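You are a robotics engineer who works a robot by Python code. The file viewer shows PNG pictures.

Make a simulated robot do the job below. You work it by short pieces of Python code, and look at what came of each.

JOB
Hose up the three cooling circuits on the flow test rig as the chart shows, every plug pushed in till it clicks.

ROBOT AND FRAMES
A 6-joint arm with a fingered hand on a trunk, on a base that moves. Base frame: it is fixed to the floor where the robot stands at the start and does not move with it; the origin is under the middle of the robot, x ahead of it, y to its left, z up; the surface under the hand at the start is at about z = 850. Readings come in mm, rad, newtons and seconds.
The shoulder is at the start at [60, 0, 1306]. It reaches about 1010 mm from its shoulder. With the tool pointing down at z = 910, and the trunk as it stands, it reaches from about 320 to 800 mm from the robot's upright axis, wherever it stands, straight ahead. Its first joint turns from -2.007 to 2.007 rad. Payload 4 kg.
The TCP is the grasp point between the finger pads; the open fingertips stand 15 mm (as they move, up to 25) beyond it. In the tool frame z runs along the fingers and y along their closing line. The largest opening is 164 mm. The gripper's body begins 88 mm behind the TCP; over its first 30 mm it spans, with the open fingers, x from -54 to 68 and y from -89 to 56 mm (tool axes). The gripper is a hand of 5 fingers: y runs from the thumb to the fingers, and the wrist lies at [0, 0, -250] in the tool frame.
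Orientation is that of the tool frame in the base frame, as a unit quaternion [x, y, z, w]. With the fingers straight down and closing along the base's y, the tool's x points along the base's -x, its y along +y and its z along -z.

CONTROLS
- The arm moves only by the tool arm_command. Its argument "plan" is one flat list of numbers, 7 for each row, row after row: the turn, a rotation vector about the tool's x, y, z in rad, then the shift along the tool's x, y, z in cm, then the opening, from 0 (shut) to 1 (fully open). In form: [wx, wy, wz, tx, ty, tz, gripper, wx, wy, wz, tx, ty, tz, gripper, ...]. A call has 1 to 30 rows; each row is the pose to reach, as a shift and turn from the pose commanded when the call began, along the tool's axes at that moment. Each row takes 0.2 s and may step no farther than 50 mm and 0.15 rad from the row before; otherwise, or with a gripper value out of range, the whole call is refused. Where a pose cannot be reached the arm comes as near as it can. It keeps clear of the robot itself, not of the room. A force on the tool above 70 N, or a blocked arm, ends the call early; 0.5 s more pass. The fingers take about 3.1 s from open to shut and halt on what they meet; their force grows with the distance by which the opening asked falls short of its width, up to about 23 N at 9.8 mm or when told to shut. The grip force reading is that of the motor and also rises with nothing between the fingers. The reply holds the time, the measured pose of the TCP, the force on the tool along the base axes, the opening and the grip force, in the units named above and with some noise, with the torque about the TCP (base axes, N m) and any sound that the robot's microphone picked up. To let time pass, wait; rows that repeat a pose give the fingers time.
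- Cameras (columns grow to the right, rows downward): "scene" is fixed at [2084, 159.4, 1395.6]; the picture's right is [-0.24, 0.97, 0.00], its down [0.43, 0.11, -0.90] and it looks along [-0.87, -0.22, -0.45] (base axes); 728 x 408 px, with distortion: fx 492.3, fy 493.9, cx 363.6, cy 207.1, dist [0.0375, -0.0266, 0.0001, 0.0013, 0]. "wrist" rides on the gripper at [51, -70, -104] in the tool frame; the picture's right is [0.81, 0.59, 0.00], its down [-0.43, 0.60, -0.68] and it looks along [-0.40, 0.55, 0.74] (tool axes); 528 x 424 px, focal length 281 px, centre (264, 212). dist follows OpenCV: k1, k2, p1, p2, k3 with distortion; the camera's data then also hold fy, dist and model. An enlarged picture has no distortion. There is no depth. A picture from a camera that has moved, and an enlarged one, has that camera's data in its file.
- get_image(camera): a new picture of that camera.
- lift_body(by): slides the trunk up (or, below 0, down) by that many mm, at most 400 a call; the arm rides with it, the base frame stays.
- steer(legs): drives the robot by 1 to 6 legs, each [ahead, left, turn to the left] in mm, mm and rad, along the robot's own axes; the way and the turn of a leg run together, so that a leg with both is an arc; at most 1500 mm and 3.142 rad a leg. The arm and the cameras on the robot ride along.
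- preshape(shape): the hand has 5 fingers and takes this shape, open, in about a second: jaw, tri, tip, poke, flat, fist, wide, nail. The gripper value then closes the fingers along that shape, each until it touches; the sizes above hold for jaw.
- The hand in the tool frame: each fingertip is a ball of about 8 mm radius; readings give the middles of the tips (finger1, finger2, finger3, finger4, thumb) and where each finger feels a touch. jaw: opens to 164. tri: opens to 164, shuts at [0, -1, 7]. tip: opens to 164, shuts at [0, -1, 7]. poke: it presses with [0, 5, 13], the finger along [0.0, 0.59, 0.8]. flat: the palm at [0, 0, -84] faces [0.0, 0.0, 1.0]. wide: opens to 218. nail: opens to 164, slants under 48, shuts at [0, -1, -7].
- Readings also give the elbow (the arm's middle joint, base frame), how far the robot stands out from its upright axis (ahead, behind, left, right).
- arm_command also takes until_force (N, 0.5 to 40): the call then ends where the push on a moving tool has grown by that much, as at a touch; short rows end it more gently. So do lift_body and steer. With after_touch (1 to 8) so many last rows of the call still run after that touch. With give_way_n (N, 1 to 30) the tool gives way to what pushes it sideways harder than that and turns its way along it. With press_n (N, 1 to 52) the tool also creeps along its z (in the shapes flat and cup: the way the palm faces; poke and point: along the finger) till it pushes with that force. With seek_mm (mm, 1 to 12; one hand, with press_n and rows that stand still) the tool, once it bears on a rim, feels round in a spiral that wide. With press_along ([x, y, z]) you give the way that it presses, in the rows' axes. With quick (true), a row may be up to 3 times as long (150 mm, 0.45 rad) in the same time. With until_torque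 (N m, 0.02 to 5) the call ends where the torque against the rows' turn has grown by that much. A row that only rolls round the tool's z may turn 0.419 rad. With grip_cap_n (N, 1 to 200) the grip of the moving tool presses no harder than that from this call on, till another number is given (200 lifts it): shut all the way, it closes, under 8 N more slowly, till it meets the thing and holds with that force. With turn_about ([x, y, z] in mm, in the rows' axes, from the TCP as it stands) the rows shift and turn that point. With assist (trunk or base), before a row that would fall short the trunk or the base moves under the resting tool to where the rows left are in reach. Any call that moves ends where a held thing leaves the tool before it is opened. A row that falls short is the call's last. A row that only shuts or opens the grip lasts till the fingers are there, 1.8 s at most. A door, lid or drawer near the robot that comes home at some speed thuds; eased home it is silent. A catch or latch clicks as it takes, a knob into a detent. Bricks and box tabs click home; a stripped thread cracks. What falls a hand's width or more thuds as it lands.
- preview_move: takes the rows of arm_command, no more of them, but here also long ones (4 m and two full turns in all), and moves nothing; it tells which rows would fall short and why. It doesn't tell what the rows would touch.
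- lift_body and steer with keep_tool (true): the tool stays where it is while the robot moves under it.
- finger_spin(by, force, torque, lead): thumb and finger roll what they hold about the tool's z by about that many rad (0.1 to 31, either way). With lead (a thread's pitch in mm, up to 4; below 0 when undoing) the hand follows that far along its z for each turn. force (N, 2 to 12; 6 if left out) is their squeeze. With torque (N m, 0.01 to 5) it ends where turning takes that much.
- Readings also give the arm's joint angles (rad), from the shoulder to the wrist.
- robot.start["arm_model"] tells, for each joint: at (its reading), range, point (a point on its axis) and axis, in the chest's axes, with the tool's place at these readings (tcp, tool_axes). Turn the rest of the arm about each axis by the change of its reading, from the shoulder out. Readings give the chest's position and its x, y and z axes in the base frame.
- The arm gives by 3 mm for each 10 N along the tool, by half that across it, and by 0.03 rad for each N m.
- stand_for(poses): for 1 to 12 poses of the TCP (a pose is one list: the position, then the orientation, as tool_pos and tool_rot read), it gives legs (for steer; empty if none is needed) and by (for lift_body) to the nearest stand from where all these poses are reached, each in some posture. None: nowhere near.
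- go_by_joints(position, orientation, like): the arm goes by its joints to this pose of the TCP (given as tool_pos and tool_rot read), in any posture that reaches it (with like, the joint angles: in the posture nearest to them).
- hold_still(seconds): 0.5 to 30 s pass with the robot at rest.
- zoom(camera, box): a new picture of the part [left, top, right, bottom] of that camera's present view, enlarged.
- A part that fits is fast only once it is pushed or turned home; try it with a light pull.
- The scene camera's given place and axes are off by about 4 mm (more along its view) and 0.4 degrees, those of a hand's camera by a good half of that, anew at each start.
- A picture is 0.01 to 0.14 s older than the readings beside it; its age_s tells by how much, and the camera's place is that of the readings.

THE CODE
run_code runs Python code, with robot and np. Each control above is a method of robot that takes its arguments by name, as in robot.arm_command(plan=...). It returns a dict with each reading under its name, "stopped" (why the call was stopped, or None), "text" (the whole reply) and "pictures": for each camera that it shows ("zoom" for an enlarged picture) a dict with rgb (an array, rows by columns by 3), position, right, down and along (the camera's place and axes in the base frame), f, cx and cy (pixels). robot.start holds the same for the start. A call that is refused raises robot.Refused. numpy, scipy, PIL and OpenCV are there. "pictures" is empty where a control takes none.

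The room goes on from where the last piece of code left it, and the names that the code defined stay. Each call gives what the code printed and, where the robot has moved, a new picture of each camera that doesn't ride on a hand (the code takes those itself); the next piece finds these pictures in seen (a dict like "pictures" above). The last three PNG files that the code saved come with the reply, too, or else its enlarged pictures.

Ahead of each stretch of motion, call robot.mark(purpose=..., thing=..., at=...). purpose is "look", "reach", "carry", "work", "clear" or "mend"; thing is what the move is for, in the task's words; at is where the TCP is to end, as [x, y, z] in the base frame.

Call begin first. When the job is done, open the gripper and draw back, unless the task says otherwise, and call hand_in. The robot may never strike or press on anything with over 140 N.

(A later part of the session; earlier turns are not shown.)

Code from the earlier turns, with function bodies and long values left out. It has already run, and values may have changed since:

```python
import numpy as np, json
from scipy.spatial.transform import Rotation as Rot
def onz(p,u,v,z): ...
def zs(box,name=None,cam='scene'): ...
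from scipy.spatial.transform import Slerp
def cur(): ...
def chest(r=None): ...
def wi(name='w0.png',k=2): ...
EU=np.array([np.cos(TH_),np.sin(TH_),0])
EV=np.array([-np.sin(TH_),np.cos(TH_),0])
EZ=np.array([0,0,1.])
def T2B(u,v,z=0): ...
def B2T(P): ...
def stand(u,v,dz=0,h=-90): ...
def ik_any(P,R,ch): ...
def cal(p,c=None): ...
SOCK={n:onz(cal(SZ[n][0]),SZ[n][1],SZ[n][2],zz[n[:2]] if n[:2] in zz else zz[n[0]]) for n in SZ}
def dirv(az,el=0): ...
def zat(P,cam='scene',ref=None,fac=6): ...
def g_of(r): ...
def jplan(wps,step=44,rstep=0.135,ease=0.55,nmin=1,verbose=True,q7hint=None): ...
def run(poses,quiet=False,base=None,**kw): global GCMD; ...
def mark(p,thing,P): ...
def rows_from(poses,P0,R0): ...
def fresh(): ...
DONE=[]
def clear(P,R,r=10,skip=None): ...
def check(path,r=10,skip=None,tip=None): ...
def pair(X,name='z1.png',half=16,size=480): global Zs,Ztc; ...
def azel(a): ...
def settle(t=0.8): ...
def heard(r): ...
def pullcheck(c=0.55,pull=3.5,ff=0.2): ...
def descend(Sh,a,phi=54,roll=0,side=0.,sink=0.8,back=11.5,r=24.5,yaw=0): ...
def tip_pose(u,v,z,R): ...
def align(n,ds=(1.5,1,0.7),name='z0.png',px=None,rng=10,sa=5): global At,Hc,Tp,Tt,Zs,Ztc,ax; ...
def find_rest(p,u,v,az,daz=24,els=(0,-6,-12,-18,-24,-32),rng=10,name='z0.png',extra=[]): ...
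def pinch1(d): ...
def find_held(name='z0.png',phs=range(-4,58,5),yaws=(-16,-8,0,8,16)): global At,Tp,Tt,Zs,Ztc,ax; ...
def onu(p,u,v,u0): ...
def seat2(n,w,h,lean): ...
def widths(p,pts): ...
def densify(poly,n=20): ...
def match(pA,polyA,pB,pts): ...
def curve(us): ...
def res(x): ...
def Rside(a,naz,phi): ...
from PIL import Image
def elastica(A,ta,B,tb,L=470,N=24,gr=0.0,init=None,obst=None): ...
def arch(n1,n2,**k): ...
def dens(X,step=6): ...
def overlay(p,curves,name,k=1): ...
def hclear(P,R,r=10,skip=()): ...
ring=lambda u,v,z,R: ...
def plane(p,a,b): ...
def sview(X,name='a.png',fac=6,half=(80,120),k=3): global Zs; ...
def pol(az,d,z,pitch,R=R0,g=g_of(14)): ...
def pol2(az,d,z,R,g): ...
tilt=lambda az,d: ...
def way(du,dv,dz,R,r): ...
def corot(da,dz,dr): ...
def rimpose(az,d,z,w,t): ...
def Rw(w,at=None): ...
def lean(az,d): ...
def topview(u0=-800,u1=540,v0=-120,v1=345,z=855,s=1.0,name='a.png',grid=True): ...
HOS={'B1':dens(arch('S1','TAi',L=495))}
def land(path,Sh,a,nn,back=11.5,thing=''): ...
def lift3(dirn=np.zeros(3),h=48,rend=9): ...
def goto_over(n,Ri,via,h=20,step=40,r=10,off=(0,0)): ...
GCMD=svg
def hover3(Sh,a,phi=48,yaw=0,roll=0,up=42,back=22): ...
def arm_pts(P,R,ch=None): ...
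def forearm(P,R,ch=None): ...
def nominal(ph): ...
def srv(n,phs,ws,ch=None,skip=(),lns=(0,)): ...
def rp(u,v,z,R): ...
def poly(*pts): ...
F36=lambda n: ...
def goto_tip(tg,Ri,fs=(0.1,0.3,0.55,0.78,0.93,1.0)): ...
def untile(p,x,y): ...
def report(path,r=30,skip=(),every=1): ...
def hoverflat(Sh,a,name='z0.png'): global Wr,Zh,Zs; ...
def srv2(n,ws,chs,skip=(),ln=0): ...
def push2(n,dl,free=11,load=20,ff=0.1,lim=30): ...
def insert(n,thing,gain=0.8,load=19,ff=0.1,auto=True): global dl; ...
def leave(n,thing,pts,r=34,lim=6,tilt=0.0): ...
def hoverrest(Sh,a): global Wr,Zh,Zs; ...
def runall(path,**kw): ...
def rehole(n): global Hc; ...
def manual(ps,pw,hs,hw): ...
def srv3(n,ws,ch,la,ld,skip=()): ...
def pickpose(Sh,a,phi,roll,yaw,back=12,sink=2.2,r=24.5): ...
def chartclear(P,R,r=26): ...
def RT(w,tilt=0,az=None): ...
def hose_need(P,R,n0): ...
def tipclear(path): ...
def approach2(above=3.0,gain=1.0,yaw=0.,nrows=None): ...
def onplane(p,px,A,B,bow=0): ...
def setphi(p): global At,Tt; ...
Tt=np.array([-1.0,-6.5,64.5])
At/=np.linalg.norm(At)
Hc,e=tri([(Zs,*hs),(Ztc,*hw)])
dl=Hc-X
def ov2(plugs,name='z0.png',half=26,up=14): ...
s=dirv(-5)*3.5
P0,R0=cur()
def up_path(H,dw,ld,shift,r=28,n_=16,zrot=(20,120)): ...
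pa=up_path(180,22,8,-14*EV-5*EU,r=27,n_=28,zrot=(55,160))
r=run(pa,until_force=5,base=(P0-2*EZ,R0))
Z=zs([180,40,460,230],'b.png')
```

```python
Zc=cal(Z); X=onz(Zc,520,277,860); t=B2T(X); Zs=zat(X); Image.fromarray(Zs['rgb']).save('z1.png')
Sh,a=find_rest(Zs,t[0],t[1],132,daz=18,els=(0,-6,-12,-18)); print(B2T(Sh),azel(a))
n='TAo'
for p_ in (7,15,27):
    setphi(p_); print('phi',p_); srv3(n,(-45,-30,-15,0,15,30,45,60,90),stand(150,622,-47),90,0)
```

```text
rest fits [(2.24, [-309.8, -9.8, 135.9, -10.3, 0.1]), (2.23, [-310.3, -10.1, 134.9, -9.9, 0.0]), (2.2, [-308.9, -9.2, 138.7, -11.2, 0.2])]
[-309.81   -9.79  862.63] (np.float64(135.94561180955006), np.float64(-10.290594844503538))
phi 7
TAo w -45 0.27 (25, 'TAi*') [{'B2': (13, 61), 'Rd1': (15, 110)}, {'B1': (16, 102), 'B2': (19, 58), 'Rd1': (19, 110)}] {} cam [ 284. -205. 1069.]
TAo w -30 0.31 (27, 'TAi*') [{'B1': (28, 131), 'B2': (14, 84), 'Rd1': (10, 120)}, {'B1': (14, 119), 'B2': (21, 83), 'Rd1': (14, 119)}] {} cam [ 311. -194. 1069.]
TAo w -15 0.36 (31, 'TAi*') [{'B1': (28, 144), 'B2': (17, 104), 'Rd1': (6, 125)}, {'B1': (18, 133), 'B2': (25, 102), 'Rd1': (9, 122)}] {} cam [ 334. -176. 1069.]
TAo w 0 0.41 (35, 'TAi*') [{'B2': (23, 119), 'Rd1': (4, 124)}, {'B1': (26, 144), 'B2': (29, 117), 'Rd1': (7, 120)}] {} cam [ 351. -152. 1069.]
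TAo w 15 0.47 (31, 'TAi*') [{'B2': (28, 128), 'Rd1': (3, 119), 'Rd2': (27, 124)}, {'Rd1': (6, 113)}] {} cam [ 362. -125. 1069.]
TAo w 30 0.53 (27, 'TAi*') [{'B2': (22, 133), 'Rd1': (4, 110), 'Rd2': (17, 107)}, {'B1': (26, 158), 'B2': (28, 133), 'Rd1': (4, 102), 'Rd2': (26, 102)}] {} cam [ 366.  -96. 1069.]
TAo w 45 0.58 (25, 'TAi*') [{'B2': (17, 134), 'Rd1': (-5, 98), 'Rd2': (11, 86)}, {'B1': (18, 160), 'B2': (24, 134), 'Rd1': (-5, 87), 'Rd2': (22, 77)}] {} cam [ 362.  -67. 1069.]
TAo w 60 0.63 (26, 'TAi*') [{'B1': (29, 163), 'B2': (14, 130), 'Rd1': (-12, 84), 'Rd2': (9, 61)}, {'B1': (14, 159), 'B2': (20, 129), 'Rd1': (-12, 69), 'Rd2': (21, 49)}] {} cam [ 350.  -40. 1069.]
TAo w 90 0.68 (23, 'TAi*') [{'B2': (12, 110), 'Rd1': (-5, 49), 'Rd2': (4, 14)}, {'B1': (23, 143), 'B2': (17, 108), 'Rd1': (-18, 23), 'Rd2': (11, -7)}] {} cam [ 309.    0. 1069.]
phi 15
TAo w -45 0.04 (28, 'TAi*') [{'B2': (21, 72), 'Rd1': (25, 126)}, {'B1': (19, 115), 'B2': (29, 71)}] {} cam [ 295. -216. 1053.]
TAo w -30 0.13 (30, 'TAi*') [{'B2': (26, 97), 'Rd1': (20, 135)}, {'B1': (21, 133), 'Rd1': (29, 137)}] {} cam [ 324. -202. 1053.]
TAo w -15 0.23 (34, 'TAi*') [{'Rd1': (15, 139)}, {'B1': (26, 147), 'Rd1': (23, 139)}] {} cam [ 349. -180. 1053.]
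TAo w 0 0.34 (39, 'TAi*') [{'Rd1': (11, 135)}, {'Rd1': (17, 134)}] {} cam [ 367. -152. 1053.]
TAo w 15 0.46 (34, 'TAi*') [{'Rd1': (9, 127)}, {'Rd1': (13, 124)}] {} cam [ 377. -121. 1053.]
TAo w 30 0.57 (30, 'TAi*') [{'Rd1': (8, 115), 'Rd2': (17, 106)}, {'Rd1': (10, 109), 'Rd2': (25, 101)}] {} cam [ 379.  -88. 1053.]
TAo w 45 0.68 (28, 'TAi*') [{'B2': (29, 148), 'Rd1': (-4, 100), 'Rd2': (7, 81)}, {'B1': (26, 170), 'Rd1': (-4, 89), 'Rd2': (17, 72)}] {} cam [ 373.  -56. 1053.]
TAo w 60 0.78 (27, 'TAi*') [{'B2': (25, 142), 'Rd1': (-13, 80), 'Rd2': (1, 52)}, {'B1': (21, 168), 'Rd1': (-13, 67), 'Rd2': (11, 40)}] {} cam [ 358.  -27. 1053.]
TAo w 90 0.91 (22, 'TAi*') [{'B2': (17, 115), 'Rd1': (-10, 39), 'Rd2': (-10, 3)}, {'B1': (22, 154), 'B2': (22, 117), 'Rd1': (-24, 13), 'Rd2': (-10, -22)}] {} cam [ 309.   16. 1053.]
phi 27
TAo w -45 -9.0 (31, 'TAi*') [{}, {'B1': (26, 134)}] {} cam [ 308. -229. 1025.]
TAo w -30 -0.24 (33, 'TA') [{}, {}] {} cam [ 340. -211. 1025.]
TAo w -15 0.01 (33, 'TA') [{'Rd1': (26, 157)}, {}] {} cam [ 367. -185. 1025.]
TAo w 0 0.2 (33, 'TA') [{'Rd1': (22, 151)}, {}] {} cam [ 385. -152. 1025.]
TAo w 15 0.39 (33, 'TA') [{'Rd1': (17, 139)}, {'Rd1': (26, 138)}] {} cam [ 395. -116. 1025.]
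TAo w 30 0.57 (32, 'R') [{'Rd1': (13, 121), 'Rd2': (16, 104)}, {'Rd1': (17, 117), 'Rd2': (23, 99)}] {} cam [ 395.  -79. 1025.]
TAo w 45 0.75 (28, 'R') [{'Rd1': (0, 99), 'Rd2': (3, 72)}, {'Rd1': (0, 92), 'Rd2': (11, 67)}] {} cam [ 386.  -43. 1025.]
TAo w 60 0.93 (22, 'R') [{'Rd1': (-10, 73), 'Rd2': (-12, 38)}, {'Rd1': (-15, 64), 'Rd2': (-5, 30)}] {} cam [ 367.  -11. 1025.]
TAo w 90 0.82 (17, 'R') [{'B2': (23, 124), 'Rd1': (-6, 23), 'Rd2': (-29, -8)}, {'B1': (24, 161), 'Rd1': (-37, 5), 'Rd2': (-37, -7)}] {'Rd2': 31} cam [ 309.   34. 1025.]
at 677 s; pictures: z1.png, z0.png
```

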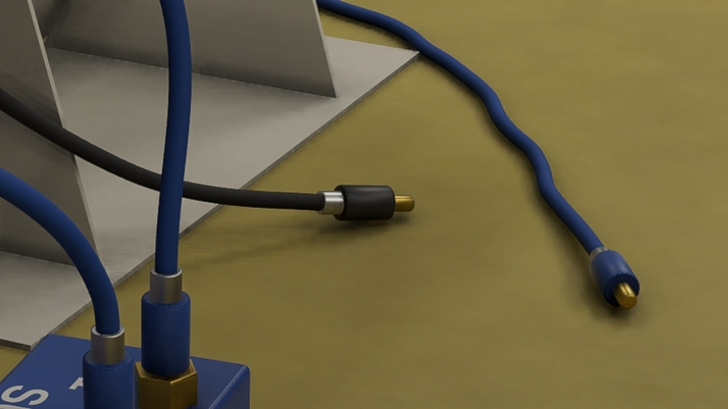

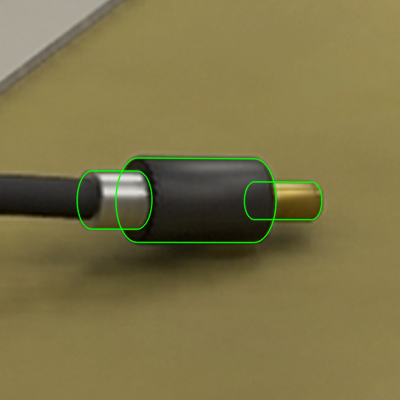

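```python
for phi in (48,54):
  for roll in (10,18,25):
    for yaw in (0,10,18):
        P,R=pickpose(Sh,a,phi,roll,yaw,back=13,sink=2); W=B2T(P+R.apply([0,0,-250]))
        print(phi,roll,yaw,chartclear(P,R),forearm(P,R)[0],forearm(P,R)[1]['chart'],W.round())
```

```text
48 10 0 (8, 73, 849.9) 0.34 4 [-191.  -76. 1088.]
48 10 10 (30, 73, 849.4) 0.46 26 [-173.  -56. 1083.]
48 10 18 (39, 40, 848.9) 0.56 46 [-162.  -38. 1078.]
48 18 0 (30, 73, 848.0) 0.44 26 [-171.  -58. 1081.]
48 18 10 (39, 40, 846.2) 0.54 48 [-153.  -38. 1073.]
48 18 18 (42, 31, 844.9) 0.6 68 [-142.  -21. 1065.]
48 25 0 (41, 40, 845.3) 0.51 45 [-154.  -42. 1073.]
48 25 10 (42, 40, 843.1) 0.56 68 [-137.  -24. 1061.]
48 25 18 (42, 31, 841.6) 0.6 88 [-126.   -8. 1051.]
54 10 0 (20, 73, 850.0) 0.46 16 [-206.  -58. 1099.]
54 10 10 (40, 73, 849.6) 0.57 36 [-191.  -40. 1095.]
54 10 18 (46, 32, 849.2) 0.66 53 [-181.  -24. 1091.]
54 18 0 (44, 73, 848.1) 0.58 40 [-185.  -37. 1092.]
54 18 10 (49, 40, 847.6) 0.66 59 [-170.  -21. 1084.]
54 18 18 (46, 32, 846.9) 0.72 76 [-160.   -6. 1078.]
54 25 0 (52, 40, 846.6) 0.65 60 [-167.  -21. 1082.]
54 25 10 (51, 32, 845.1) 0.7 79 [-152.   -5. 1072.]
54 25 18 (46, 32, 843.5) 0.72 96 [-143.    9. 1064.]
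at 677 s; pictures: none, as the robot has not moved
```

```python
HOS['K1']=poly(F36('TTi'),(8,-222,1000),(-25,-200,1045),(-90,-165,1030),(-170,-120,945),(-240,-70,885),(-295,-25,868))
Ph,Rp=hover3(Sh,a,53,10,12)
P0,R0=cur(); sl=Slerp([0,1],Rot.concatenate([R0,Rp]))
path=jplan([(T2B(-10,-130,1185),sl(0.2),g_of(30)),(T2B(-90,20,1160),sl(0.55),g_of(31)),(T2B(-230,30,1030),sl(0.9),g_of(31)),(Ph,Rp,g_of(31))],step=42); check(path); report(path)
print([int(azel(R.apply([0,-1,0]))[0]) for P,R,g in path],[chartclear(P,R,31)[0] for P,R,g in path])
```

```text
rows 22 joint margins [1.64 0.74 0.8  2.12 0.34 1.36] q end [ 0.32  1.06  0.    1.31 -0.74  0.87 -0.69]
min clearance (43, 'table') at row 22 of 22
{'B1': (91, 91), 'B2': (127, 153), 'Rd1': (82, 153), 'Rd2': (106, 132), 'K2': (49, 112), 'K1': (27, 174)} forearm {'B1': 176, 'B2': 236, 'Rd1': 229, 'Rd2': 203, 'K2': 172, 'K1': 130, 'chart': 46}
[3, 9, 17, 24, 32, 40, 47, 55, 62, 69, 76, 83, 90, 97, 104, 110, 117, 123, 129, 133, 135, 136] [129, 123, 118, 115, 109, 105, 105, 112, 119, 126, 129, 124, 114, 102, 87, 77, 79, 89, 79, 60, 47, 44]
at 677 s; pictures: none, as the robot has not moved
```

```python
mark('reach','second plug of the black hose',Ph)
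r=run(path); print(heard(r))
Sh,a=hoverrest(Sh,a)
```

```text
t 682.1 stop None pos [835.3, -91.0, 926.9] F [-0.7, -0.4, -1.1] T [-0.01, 0.0, 0.04] w 45.0 gf 0.2 q [0.318, 1.047, 0.0, 1.314, -0.737, 0.876, -0.688]
[]
rest fits [(1.89, [-312.4, -11.8, 133.5, -12.9, 0.1]), (1.85, [-312.4, -11.7, 133.5, -14.7, -0.1]), (1.84, [-312.4, -11.8, 133.1, -13.9, -0.1])]
wrist only [-312.37  -11.82  863.67] [134. -13.] with scene [-313.87  -13.78  859.  ] [131.  -8.] 39.0
at 682 s; pictures: scene, a.png, z0.png
```

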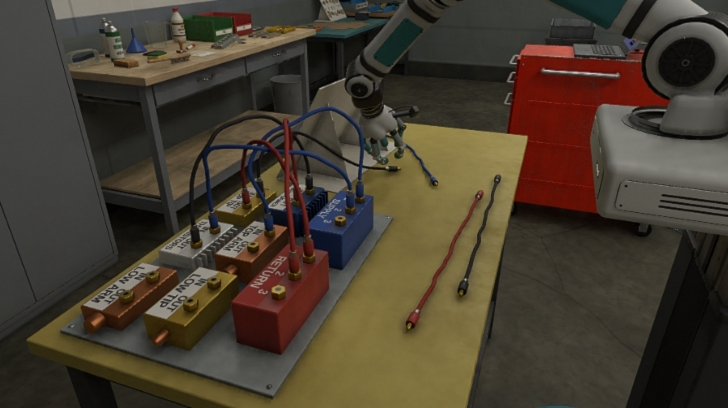

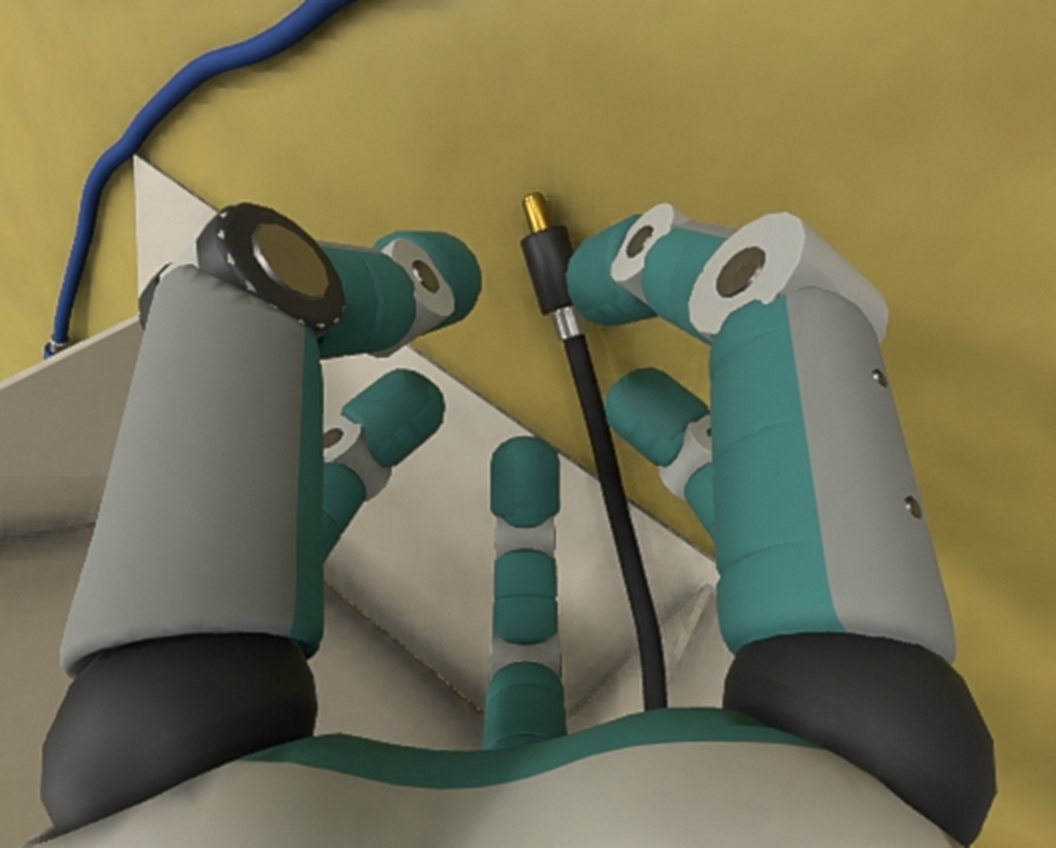

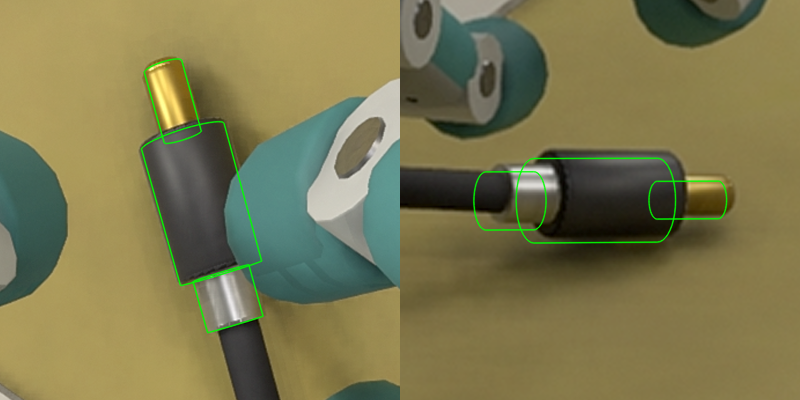

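```python
Sh=T2B(-312.7,-12.3,862.5); a=dirv(133.5,-11)
path,nn=descend(Sh,a,phi=52,roll=11,yaw=9,sink=2.2,back=13); check(path); report(path); print([chartclear(P,R)[0] for P,R,g in path])
r=land(path,Sh,a,nn,13,'second plug of the black hose')
```

```text
min clearance (0, 'table') at row 6 of 6
{'B1': (206, 287), 'B2': (267, 341), 'Rd1': (273, 408), 'Rd2': (229, 344), 'K2': (174, 289), 'K1': (2, 131)} forearm {'B1': 178, 'B2': 251, 'Rd1': 269, 'Rd2': 225, 'K2': 170, 'K1': 94, 'chart': 26}
[36, 31, 30, 30, 30, 30]
t 683.8 stop None pos [816.8, -88.4, 875.9] F [1.0, -0.5, 0.5] T [-0.01, 0.04, -0.03] w 32.3 gf 0.0 q [0.347, 1.189, 0.0, 1.182, -0.726, 0.883, -0.679]
[[23.7, -7.8, 7.2], [13.9, 19.5, 6.0], [-13.5, 19.4, 6.7], [-23.5, -6.9, 7.4], [-0.5, -23.5, 7.4]] None []
tips z 857.7 863.1 ahead 1.9 side 0.5 down 4.3
at 684 s; pictures: scene, z1.png
```

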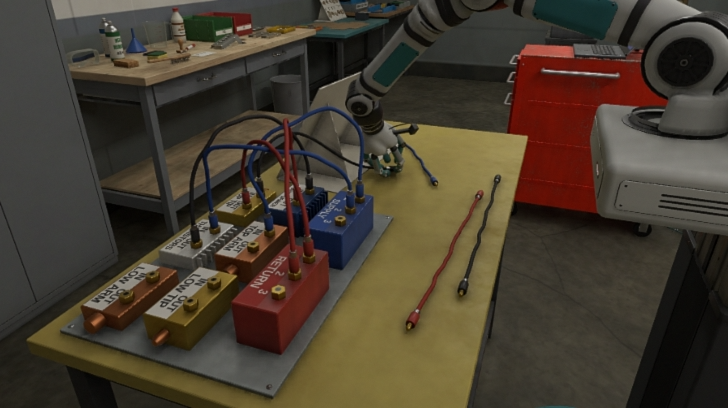

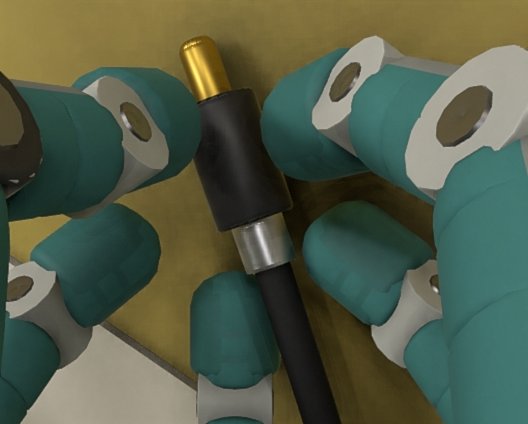

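```python
r=pinch1(nn*1.6-a*3.3)
mark('carry','second plug of the black hose',cur()[0]+55*(EZ+dirv(25)*0.6))
r=lift3(dirv(25)*0.6,h=55,rend=9); settle(2.5); find_held(); print(Tt,At)
```

```text
t 684.9 stop None pos [818.6, -92.8, 875.5] F [-0.7, 0.0, -0.2] T [-0.01, 0.0, 0.03] w 21.1 gf 2.8 q [0.342, 1.194, 0.0, 1.171, -0.721, 0.888, -0.681]
[[15.2, -5.4, 5.1], [9.7, 12.3, 5.4], [-12.1, 12.9, 5.5], [-14.2, -3.8, 5.2], [0.6, -15.8, 4.6]] None
t 687.1 stop None pos [848.8, -82.9, 929.4] F [-0.1, -1.1, -0.8] T [0.01, -0.01, -0.01] w 0.1 gf 4.7 q [0.305, 1.026, 0.0, 1.346, -0.714, 0.899, -0.651]
[[8.4, -1.3, 11.4], [11.3, 11.5, 11.8], [-10.5, 10.3, 13.3], [-7.8, -1.3, 10.7], [-0.1, -10.1, 10.1]] None
coarse 6 0 3.33 e 0.3
tip [-314.83    8.63  870.41] axis(uvz) [-0.55  0.21 -0.81] res 0.18 [79, 42] | tool: shoulder [ 0.58  5.35 28.54] axis [-0.01 -0.1   1.  ] phi 5.5
spacing 21.9 behind shoulder 16.5 axis outside pinch by -4.0 side 0.3
[ 0.37  1.58 67.36] [-0.01 -0.1   1.  ]
at 690 s; pictures: scene, z0.png
```

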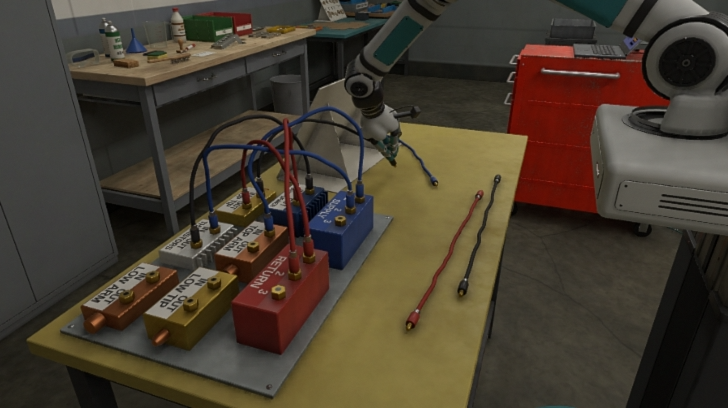

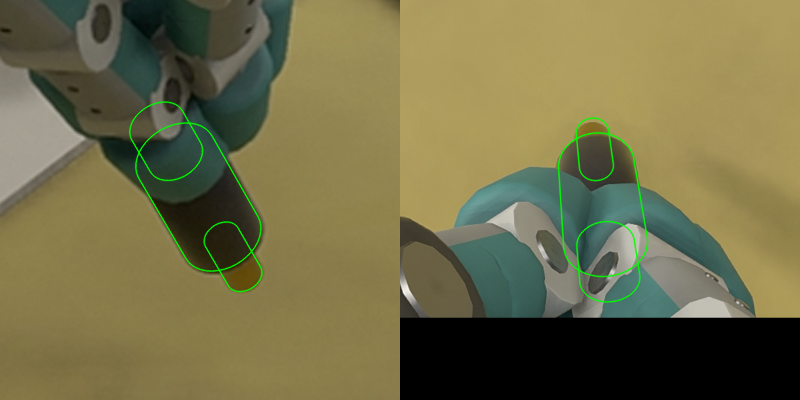

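```python
HOS.pop('K1',None); n='TAo'; t=B2T(SOCK[n]); P0,R0=cur(); print(np.round(azel(R0.apply([0,-1,0]))))
srv3(n,(10,20,30),chest(),-30,3)
Ri=lean(-30,3)*Rw(20)
wps=[tip_pose(-215,20,965,RT(125,24,150)),tip_pose(-85,-40,1075,RT(105,8,120)),tip_pose(5,-110,1150,RT(62,5,20)),tip_pose(125,-130,1168,RT(28,18,10)),tip_pose(250,-112,1135,RT(20,18,10)),tip_pose(272,-102,1030,RT(20,5,10)),tip_pose(t[0]+1,t[1],t[2]+20,Ri)]
path=jplan(wps,step=40); check(path); report(path); print(tipclear(path)); print([hose_need(P,R,'TTi') for P,R,g in path]); print([chartclear(P,R,10)[0] for P,R,g in path[:12]])
print([min(min(v) for v in hclear(P,R).values()) for P,R,g in path])
```

```text
[134.  28.]
TAo w 10 0.26 (36, 'TAi*') [{'Rd1': (5, 127)}, {'Rd1': (9, 121)}] {} cam [ 363. -138. 1070.]
TAo w 20 0.3 (33, 'TAi*') [{'B2': (27, 133), 'Rd1': (6, 122), 'Rd2': (29, 125)}, {'Rd1': (9, 115)}] {} cam [ 368. -120. 1070.]
TAo w 30 0.33 (31, 'TAi*') [{'B2': (23, 136), 'Rd1': (7, 116), 'Rd2': (23, 114)}, {'B1': (27, 161), 'B2': (28, 135), 'Rd1': (10, 108)}] {} cam [ 369. -101. 1071.]
rows 29 joint margins [ 1.57  0.94  0.76  2.17 -0.09  1.34] q end [-0.39  1.07  0.    0.96 -0.14  1.16  1.66]
min clearance (52, 'chart') at row 1 of 29
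{'B1': (43, 141), 'B2': (23, 134), 'Rd1': (4, 121), 'Rd2': (30, 124), 'K2': (69, 163)} forearm {'B1': 141, 'B2': 127, 'Rd1': 127, 'Rd2': 106, 'K2': 166, 'chart': 48}
[308, 289, 266, 242, 214, 189, 165, 139, 116, 102, 92, 85, 81, 76, 69, 63, 59, 56, 56, 55, 46, 42, 57, 56, 51, 58, 62, 53, 51]
[(370, 8), (359, 8), (346, 7), (332, 7), (314, 8), (299, 9), (288, 10), (282, 11), (279, 13), (279, 17), (280, 22), (281, 27), (284, 31), (289, 33), (295, 33), (299, 29), (302, 24), (306, 19), (312, 16), (320, 13), (330, 9), (343, 7), (355, 6), (347, 6), (331, 6), (312, 5), (296, 6), (285, 6), (281, 7)]
[52, 67, 75, 74, 72, 63, 56, 64, 79, 90, 100, 111]
[173, 182, 186, 178, 160, 145, 134, 129, 121, 117, 118, 118, 117, 117, 118, 118, 115, 111, 107, 98, 92, 85, 79, 59, 34, 17, 4, 7, 8]
at 690 s; pictures: none, as the robot has not moved
```

```python
wps=[tip_pose(-215,20,965,RT(125,24,150)),tip_pose(-85,-40,1075,RT(105,8,120)),tip_pose(5,-110,1150,RT(62,5,-40)),tip_pose(125,-130,1168,RT(28,18,-35)),tip_pose(252,-114,1135,RT(20,18,-45)),tip_pose(276,-104,1030,RT(20,5,-60)),tip_pose(t[0]+1,t[1],t[2]+20,Ri)]
path=jplan(wps,step=40); check(path); report(path); print(tipclear(path)); print([round(float(ik_any(P,R,chest())[1]),2) for P,R,g in path])
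print(robot.preview_move(plan=rows_from(path[:30],*cur()))['text'][:300])
```

```text
rows 29 joint margins [1.56 0.88 0.92 2.17 0.24 1.34] q end [-0.39  1.07  0.    0.96 -0.14  1.16  1.66]
min clearance (52, 'chart') at row 1 of 29
{'B1': (43, 142), 'B2': (23, 134), 'Rd1': (2, 121), 'Rd2': (29, 124), 'K2': (69, 163)} forearm {'B1': 141, 'B2': 127, 'Rd1': 127, 'Rd2': 106, 'K2': 166, 'chart': 48}
[308, 289, 265, 241, 213, 188, 165, 138, 115, 102, 94, 89, 85, 79, 68, 60, 56, 56, 57, 56, 46, 41, 57, 59, 56, 58, 60, 52, 51]
[0.5, 0.49, 0.47, 0.45, 0.41, 0.36, 0.3, 0.26, 0.24, 0.24, 0.24, 0.24, 0.24, 0.24, 0.25, 0.26, 0.27, 0.29, 0.32, 0.36, 0.4, 0.44, 0.45, 0.4, 0.34, 0.3, 0.27, 0.26, 0.26]
every row is in reach
fingertips at the last pose, as now bent (base frame): [[1386.0, -238.0, 993.0], [1379.0, -243.0, 992.0], [1373.0, -225.0, 993.0], [1384.0, -225.0, 993.0], [1393.0, -230.0, 992.0]]
at 692 s; pictures: scene
```

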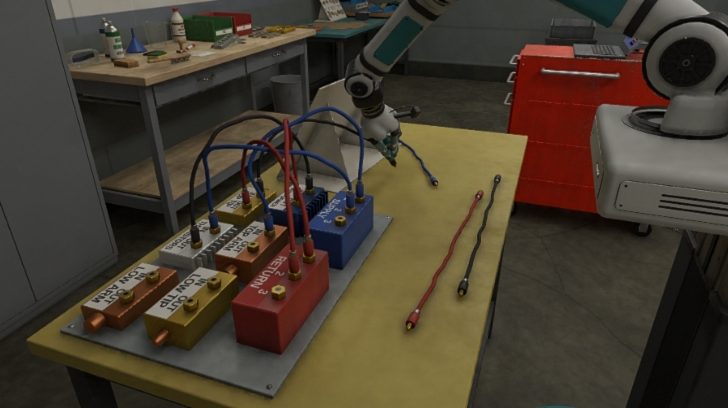

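```python
path=jplan(wps[:5]+[tip_pose(272,-103,1010,RT(20,4,-90))],step=40); report(path)
mark('carry','second plug of the black hose to TOP ARM OUT',wps[-1][0])
r=run(path); print(heard(r),r['fingertips']); settle(0.8); fresh(); Wr=cal(wi('a.png')); Z=zs([160,60,380,260],'b.png')
```

```text
rows 27 joint margins [1.55 0.88 1.05 2.17 0.24 1.32] q end [-0.4   0.89  0.    1.08 -0.14  1.1   1.68]
{'B1': (64, 142), 'B2': (34, 169), 'Rd1': (17, 161), 'Rd2': (27, 152), 'K2': (91, 208)} forearm {'B1': 173, 'B2': 195, 'Rd1': 193, 'Rd2': 166, 'K2': 169, 'chart': 48}
t 698.3 stop None pos [1399.0, -231.8, 1074.7] F [0.1, -0.1, 0.6] T [0.04, -0.01, -0.01] w 0.1 gf 8.1 q [-0.407, 0.892, 0.0, 1.087, -0.141, 1.103, 1.693]
[] [[4.8, -1.7, 10.2], [10.3, 6.4, 11.8], [-9.5, 8.5, 11.7], [-6.5, -1.4, 10.2], [-0.1, -10.1, 10.1]]
at 700 s; pictures: scene, a.png, b.png
```

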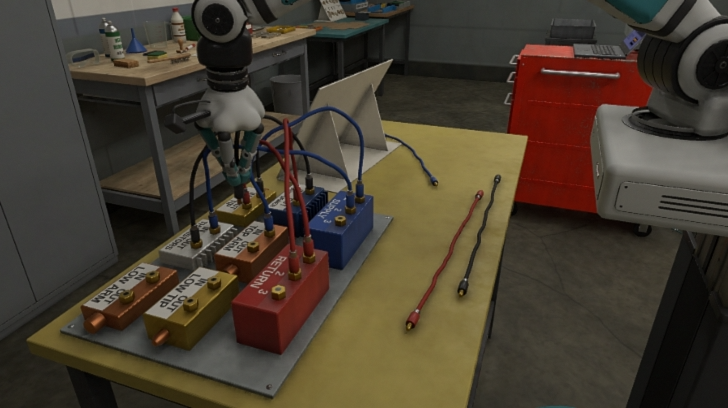

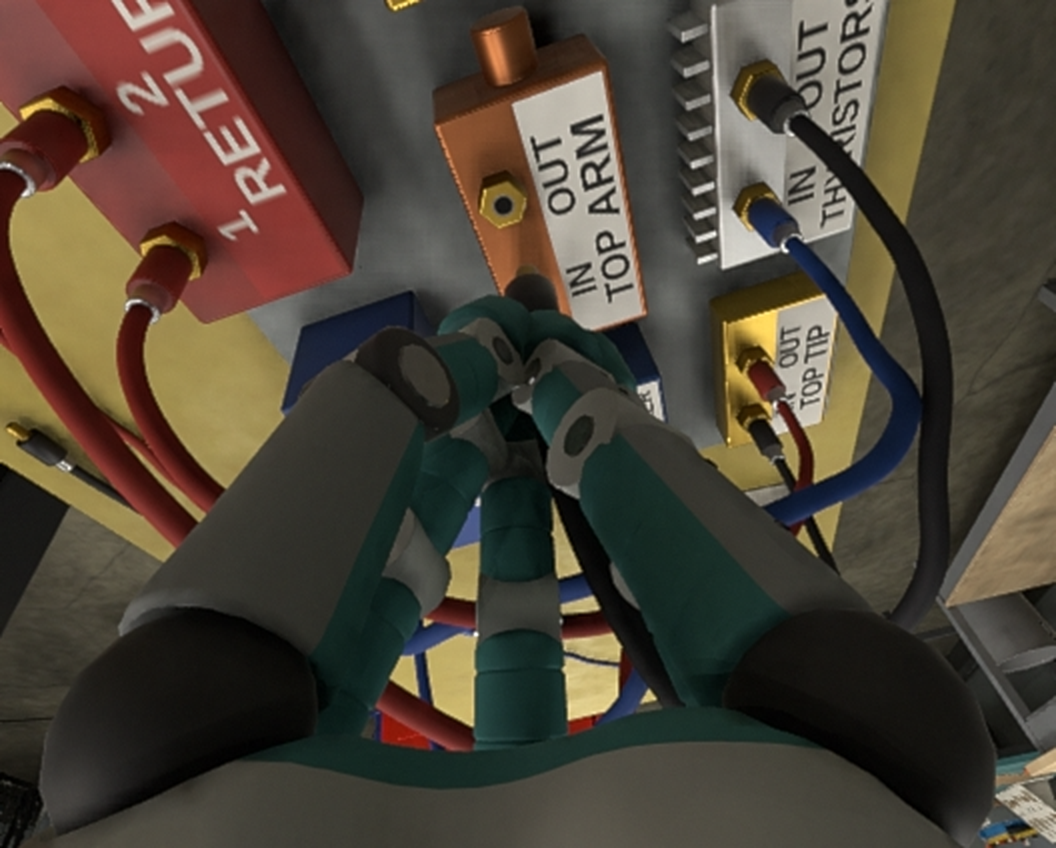

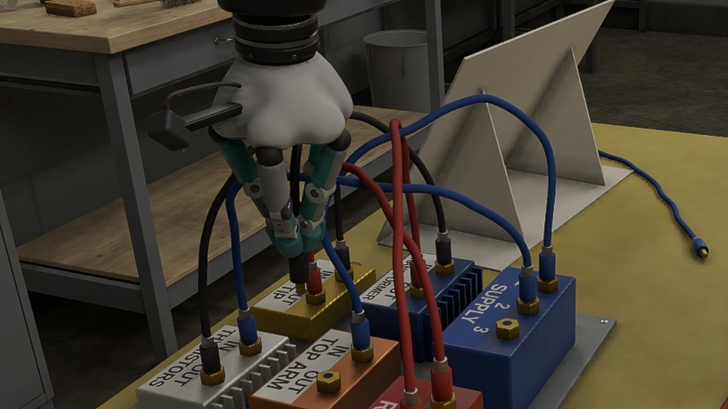

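```python
path=goto_tip(SOCK[n]+20*EZ+EU,Ri); report(path)
r=run(path); print(heard(r),r['fingertips']); settle(0.8)
d=align(n); Z=zs([160,60,380,260],'b.png')
```

```text
{'B1': (43, 167), 'B2': (26, 134), 'Rd1': (4, 121), 'Rd2': (27, 124), 'K2': (69, 163)} forearm {'B1': 145, 'B2': 132, 'Rd1': 132, 'Rd2': 111, 'K2': 170, 'chart': 406}
t 703.7 stop None pos [1384.3, -231.7, 1005.3] F [-0.4, -0.3, 0.0] T [0.01, 0.01, -0.01] w 0.1 gf 8.0 q [-0.387, 1.056, 0.0, 0.974, -0.143, 1.15, 1.662]
[] [[4.8, -1.7, 10.2], [10.3, 6.4, 11.8], [-9.5, 8.5, 11.7], [-6.5, -1.4, 10.2], [-0.1, -10.1, 10.1]]
coarse 3.43 (0, 0) 0.09
tip [254.78 -97.38 937.47] axis(uvz) [-0.05  0.02 -1.  ] res 0.16 [98, 45] | tool: shoulder [ 0.01  5.52 29.25] axis [-0.   -0.09  1.  ] phi 5.2
spacing 19.9 behind shoulder 17.6 axis outside pinch by -0.3 side -0.3
hole [254.58 -96.94 917.86] vs map [0.63 0.45 0.36] e 0.08 r,score [(5.21, 0.38), (5.15, 0.46)] | hole-tip [ -0.2    0.43 -19.6 ] tilt 3.1
at 707 s; pictures: scene, z0.png, b.png
```

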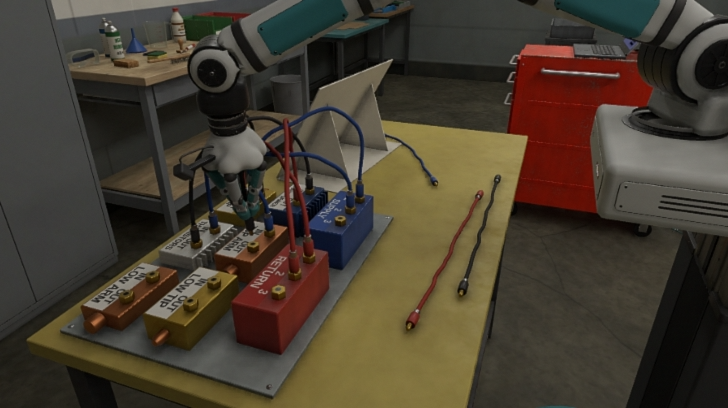

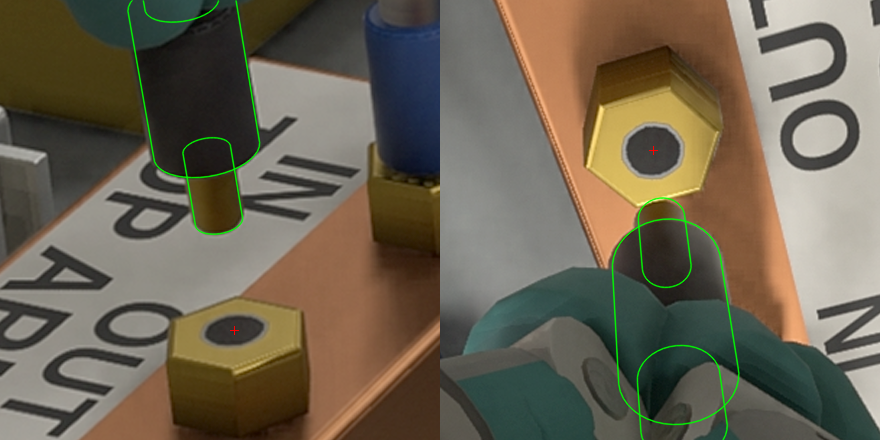

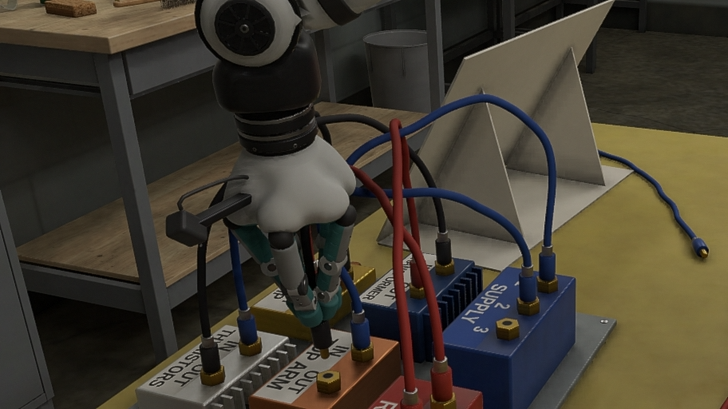

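```python
mark('carry','second plug of the black hose to TOP ARM OUT',cur()[0]-16*EZ)
insert(n,'second plug of the black hose in TOP ARM OUT',gain=0.6,auto=False)
```

```text
t 707.7 stop None pos [1381.6, -231.6, 988.6] F [-0.1, -0.8, -0.6] T [0.03, 0.01, 0.01] w 0.1 gf 8.4 q [-0.377, 1.061, 0.0, 1.007, -0.119, 1.094, 1.646]
tip [254.52 -97.32 920.11] axis(uvz) [ 0.01  0.03 -1.  ] res 0.16 [86, 28] | tool: shoulder [-0.17  5.88 29.09] axis [-0.01 -0.12  0.99] phi 7.0
hole-tip [ 0.06  0.38 -2.24]
at 709 s; pictures: scene, b.png, z0.png
```

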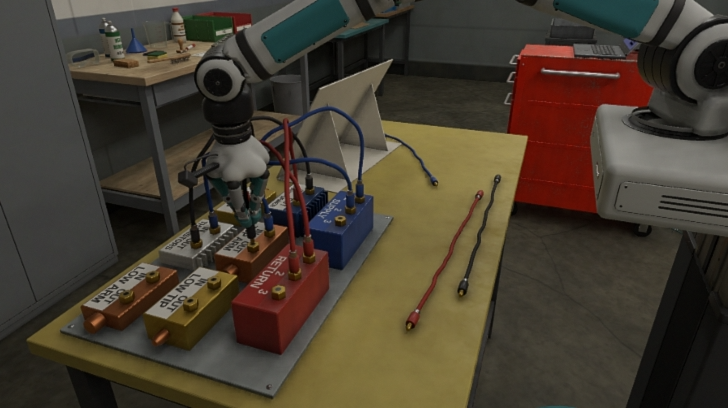

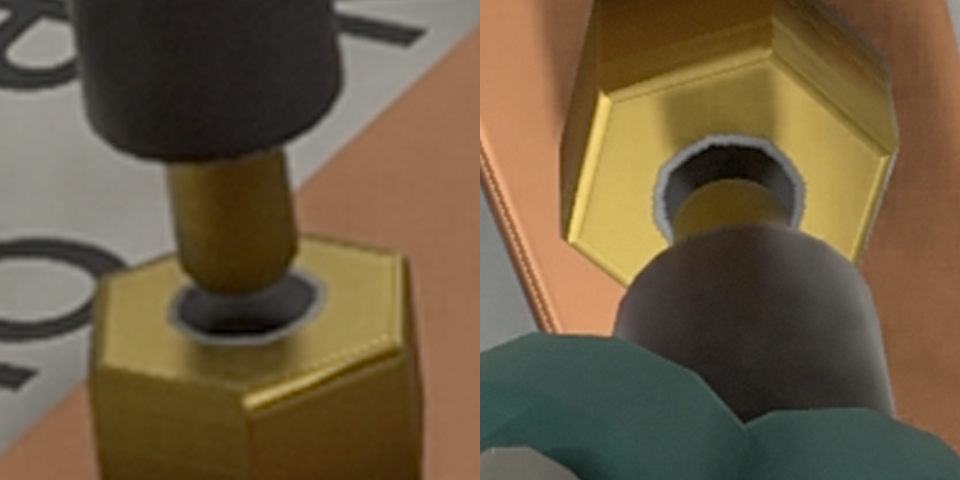

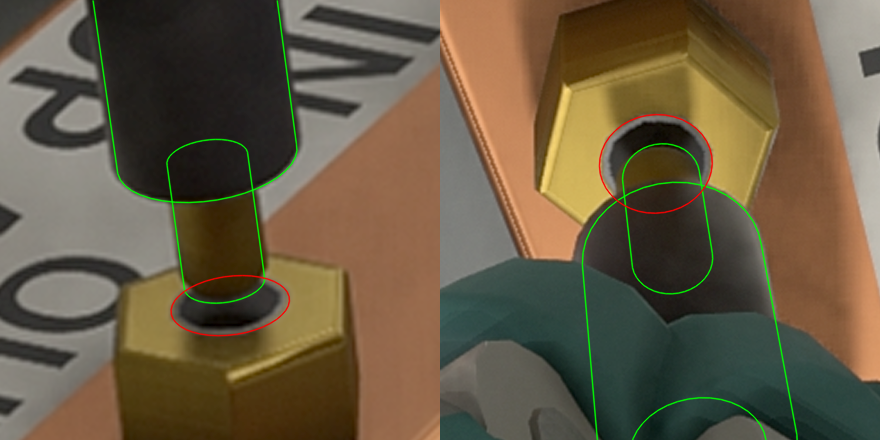

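```python
mark('work','second plug of the black hose in TOP ARM OUT',cur()[0]-20*EZ)
r=push2(n,np.r_[dl[:2]*0.8,0],free=11.5,load=20,ff=0.08)
if 'snap' in r['text']:
    mark('work','second plug of the black hose in TOP ARM OUT',cur()[0]+5*EZ)
    r=pullcheck(c=0.75,pull=5); pair(Hc+8*EZ,half=28); Wr=cal(wi('a.png'))
    P0,R0=cur()
    for d_,z in ((0,0),(40,5),(80,15),(120,45)):
        P=P0+dirv(5)*d_+z*EZ; print(d_,hclear(P,R0,29),clear(P,R0,29,n))
```

```text
t 712.7 stop None pos [1382.3, -231.0, 967.6] F [-0.1, 0.9, 20.3] T [-0.03, 0.17, -0.01] w 0.1 gf 8.0 q [-0.379, 1.098, 0.0, 1.0, -0.129, 1.059, 1.655]
HEARD ['heard: snap'] moved [  1.46   0.83 -19.78] [[4.8, -1.7, 10.2], [9.3, 7.8, 11.3], [-9.5, 8.5, 11.7], [-6.8, -0.9, 10.1], [-0.1, -10.1, 10.1]]
t 714.6 stop None pos [1381.0, -231.4, 973.2] F [0.0, 1.4, -6.2] T [0.06, -0.05, -0.01] w 0.1 gf 7.4 q [-0.377, 1.075, 0.0, 1.016, -0.12, 1.066, 1.648]
moved [-1.3 -0.4  5.6] []
0 {'B1': (24, 156), 'B2': (27, 128), 'Rd1': (5, 111), 'Rd2': (32, 117), 'K2': (62, 149)} (27, 'TAi*')
40 {'B1': (61, 195), 'B2': (64, 167), 'Rd1': (30, 144), 'Rd2': (41, 136), 'K2': (75, 182)} (44, 'R')
80 {'B1': (100, 237), 'B2': (101, 207), 'Rd1': (53, 178), 'Rd2': (44, 160), 'K2': (100, 219)} (49, 'R')
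120 {'B1': (146, 282), 'B2': (128, 249), 'Rd1': (75, 220), 'Rd2': (67, 195), 'K2': (139, 265)} (73, 'R')
at 716 s; pictures: scene, z1.png, a.png
```

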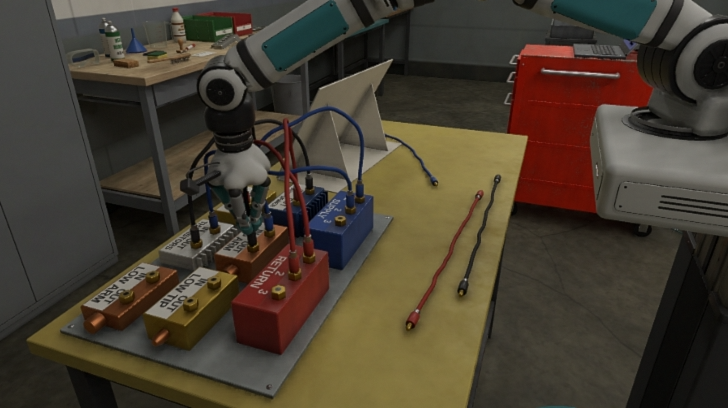

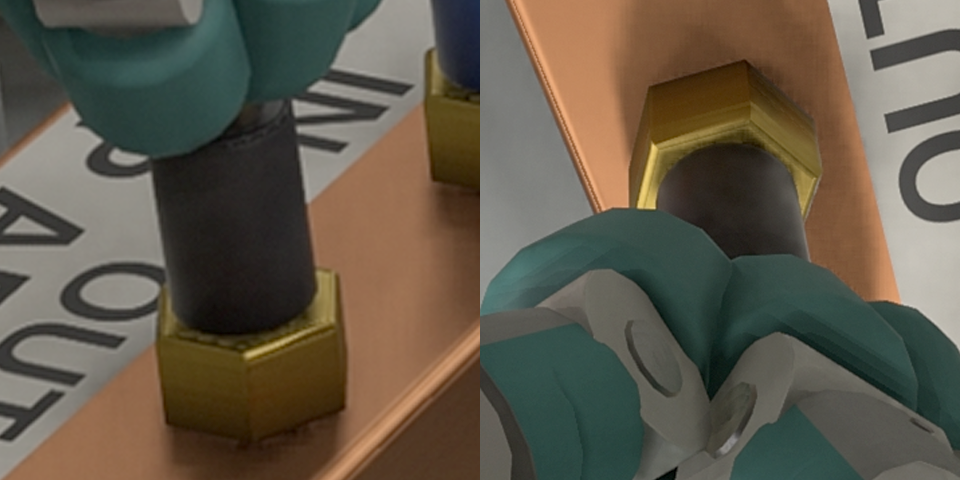

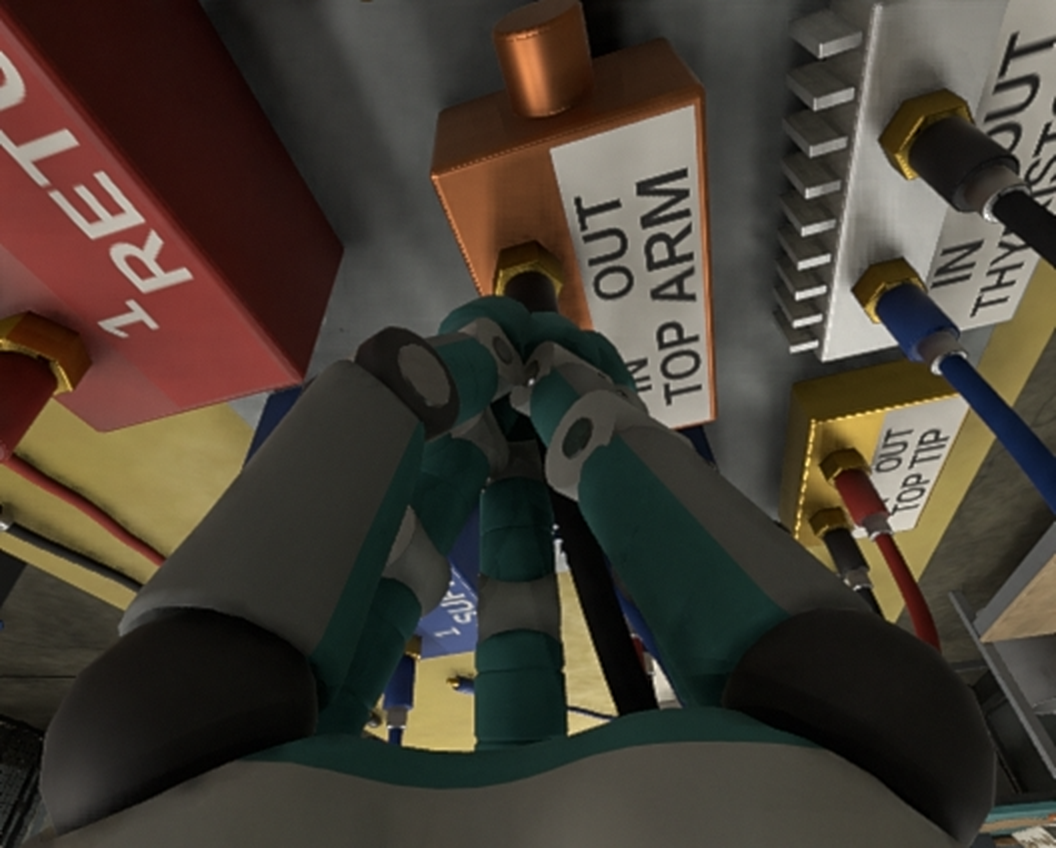

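```python
DONE.append('TAo')
mg=[round(float(ik_any(P0+dirv(12)*d_+z*EZ,R0,chest())[1]),2) for d_,z in ((0,0),(65,8),(110,45))]; print(mg)
if min(mg)>0.05:
    r=leave(n,'second plug of the black hose in TOP ARM OUT',[(-6,65,8),(-10,45,37)],r=30)
    Wr=cal(wi('a.png')); Z=zs([150,70,400,280],'b.png')
```

```text
[0.35, 0.29, 0.19]
min clearance (30, 'TAi*') at row 1 of 25
w 20 [0.35, 0.33, 0.32, 0.3, 0.27, 0.23, 0.19]
t 723.4 stop None pos [1492.2, -219.6, 1019.1] F [0.0, -0.4, -0.2] T [0.0, 0.02, -0.02] w 44.1 gf 0.1 q [-0.527, 1.112, 0.0, 0.829, -0.108, 1.229, 1.777]
[]
at 723 s; pictures: scene, a.png, b.png
```

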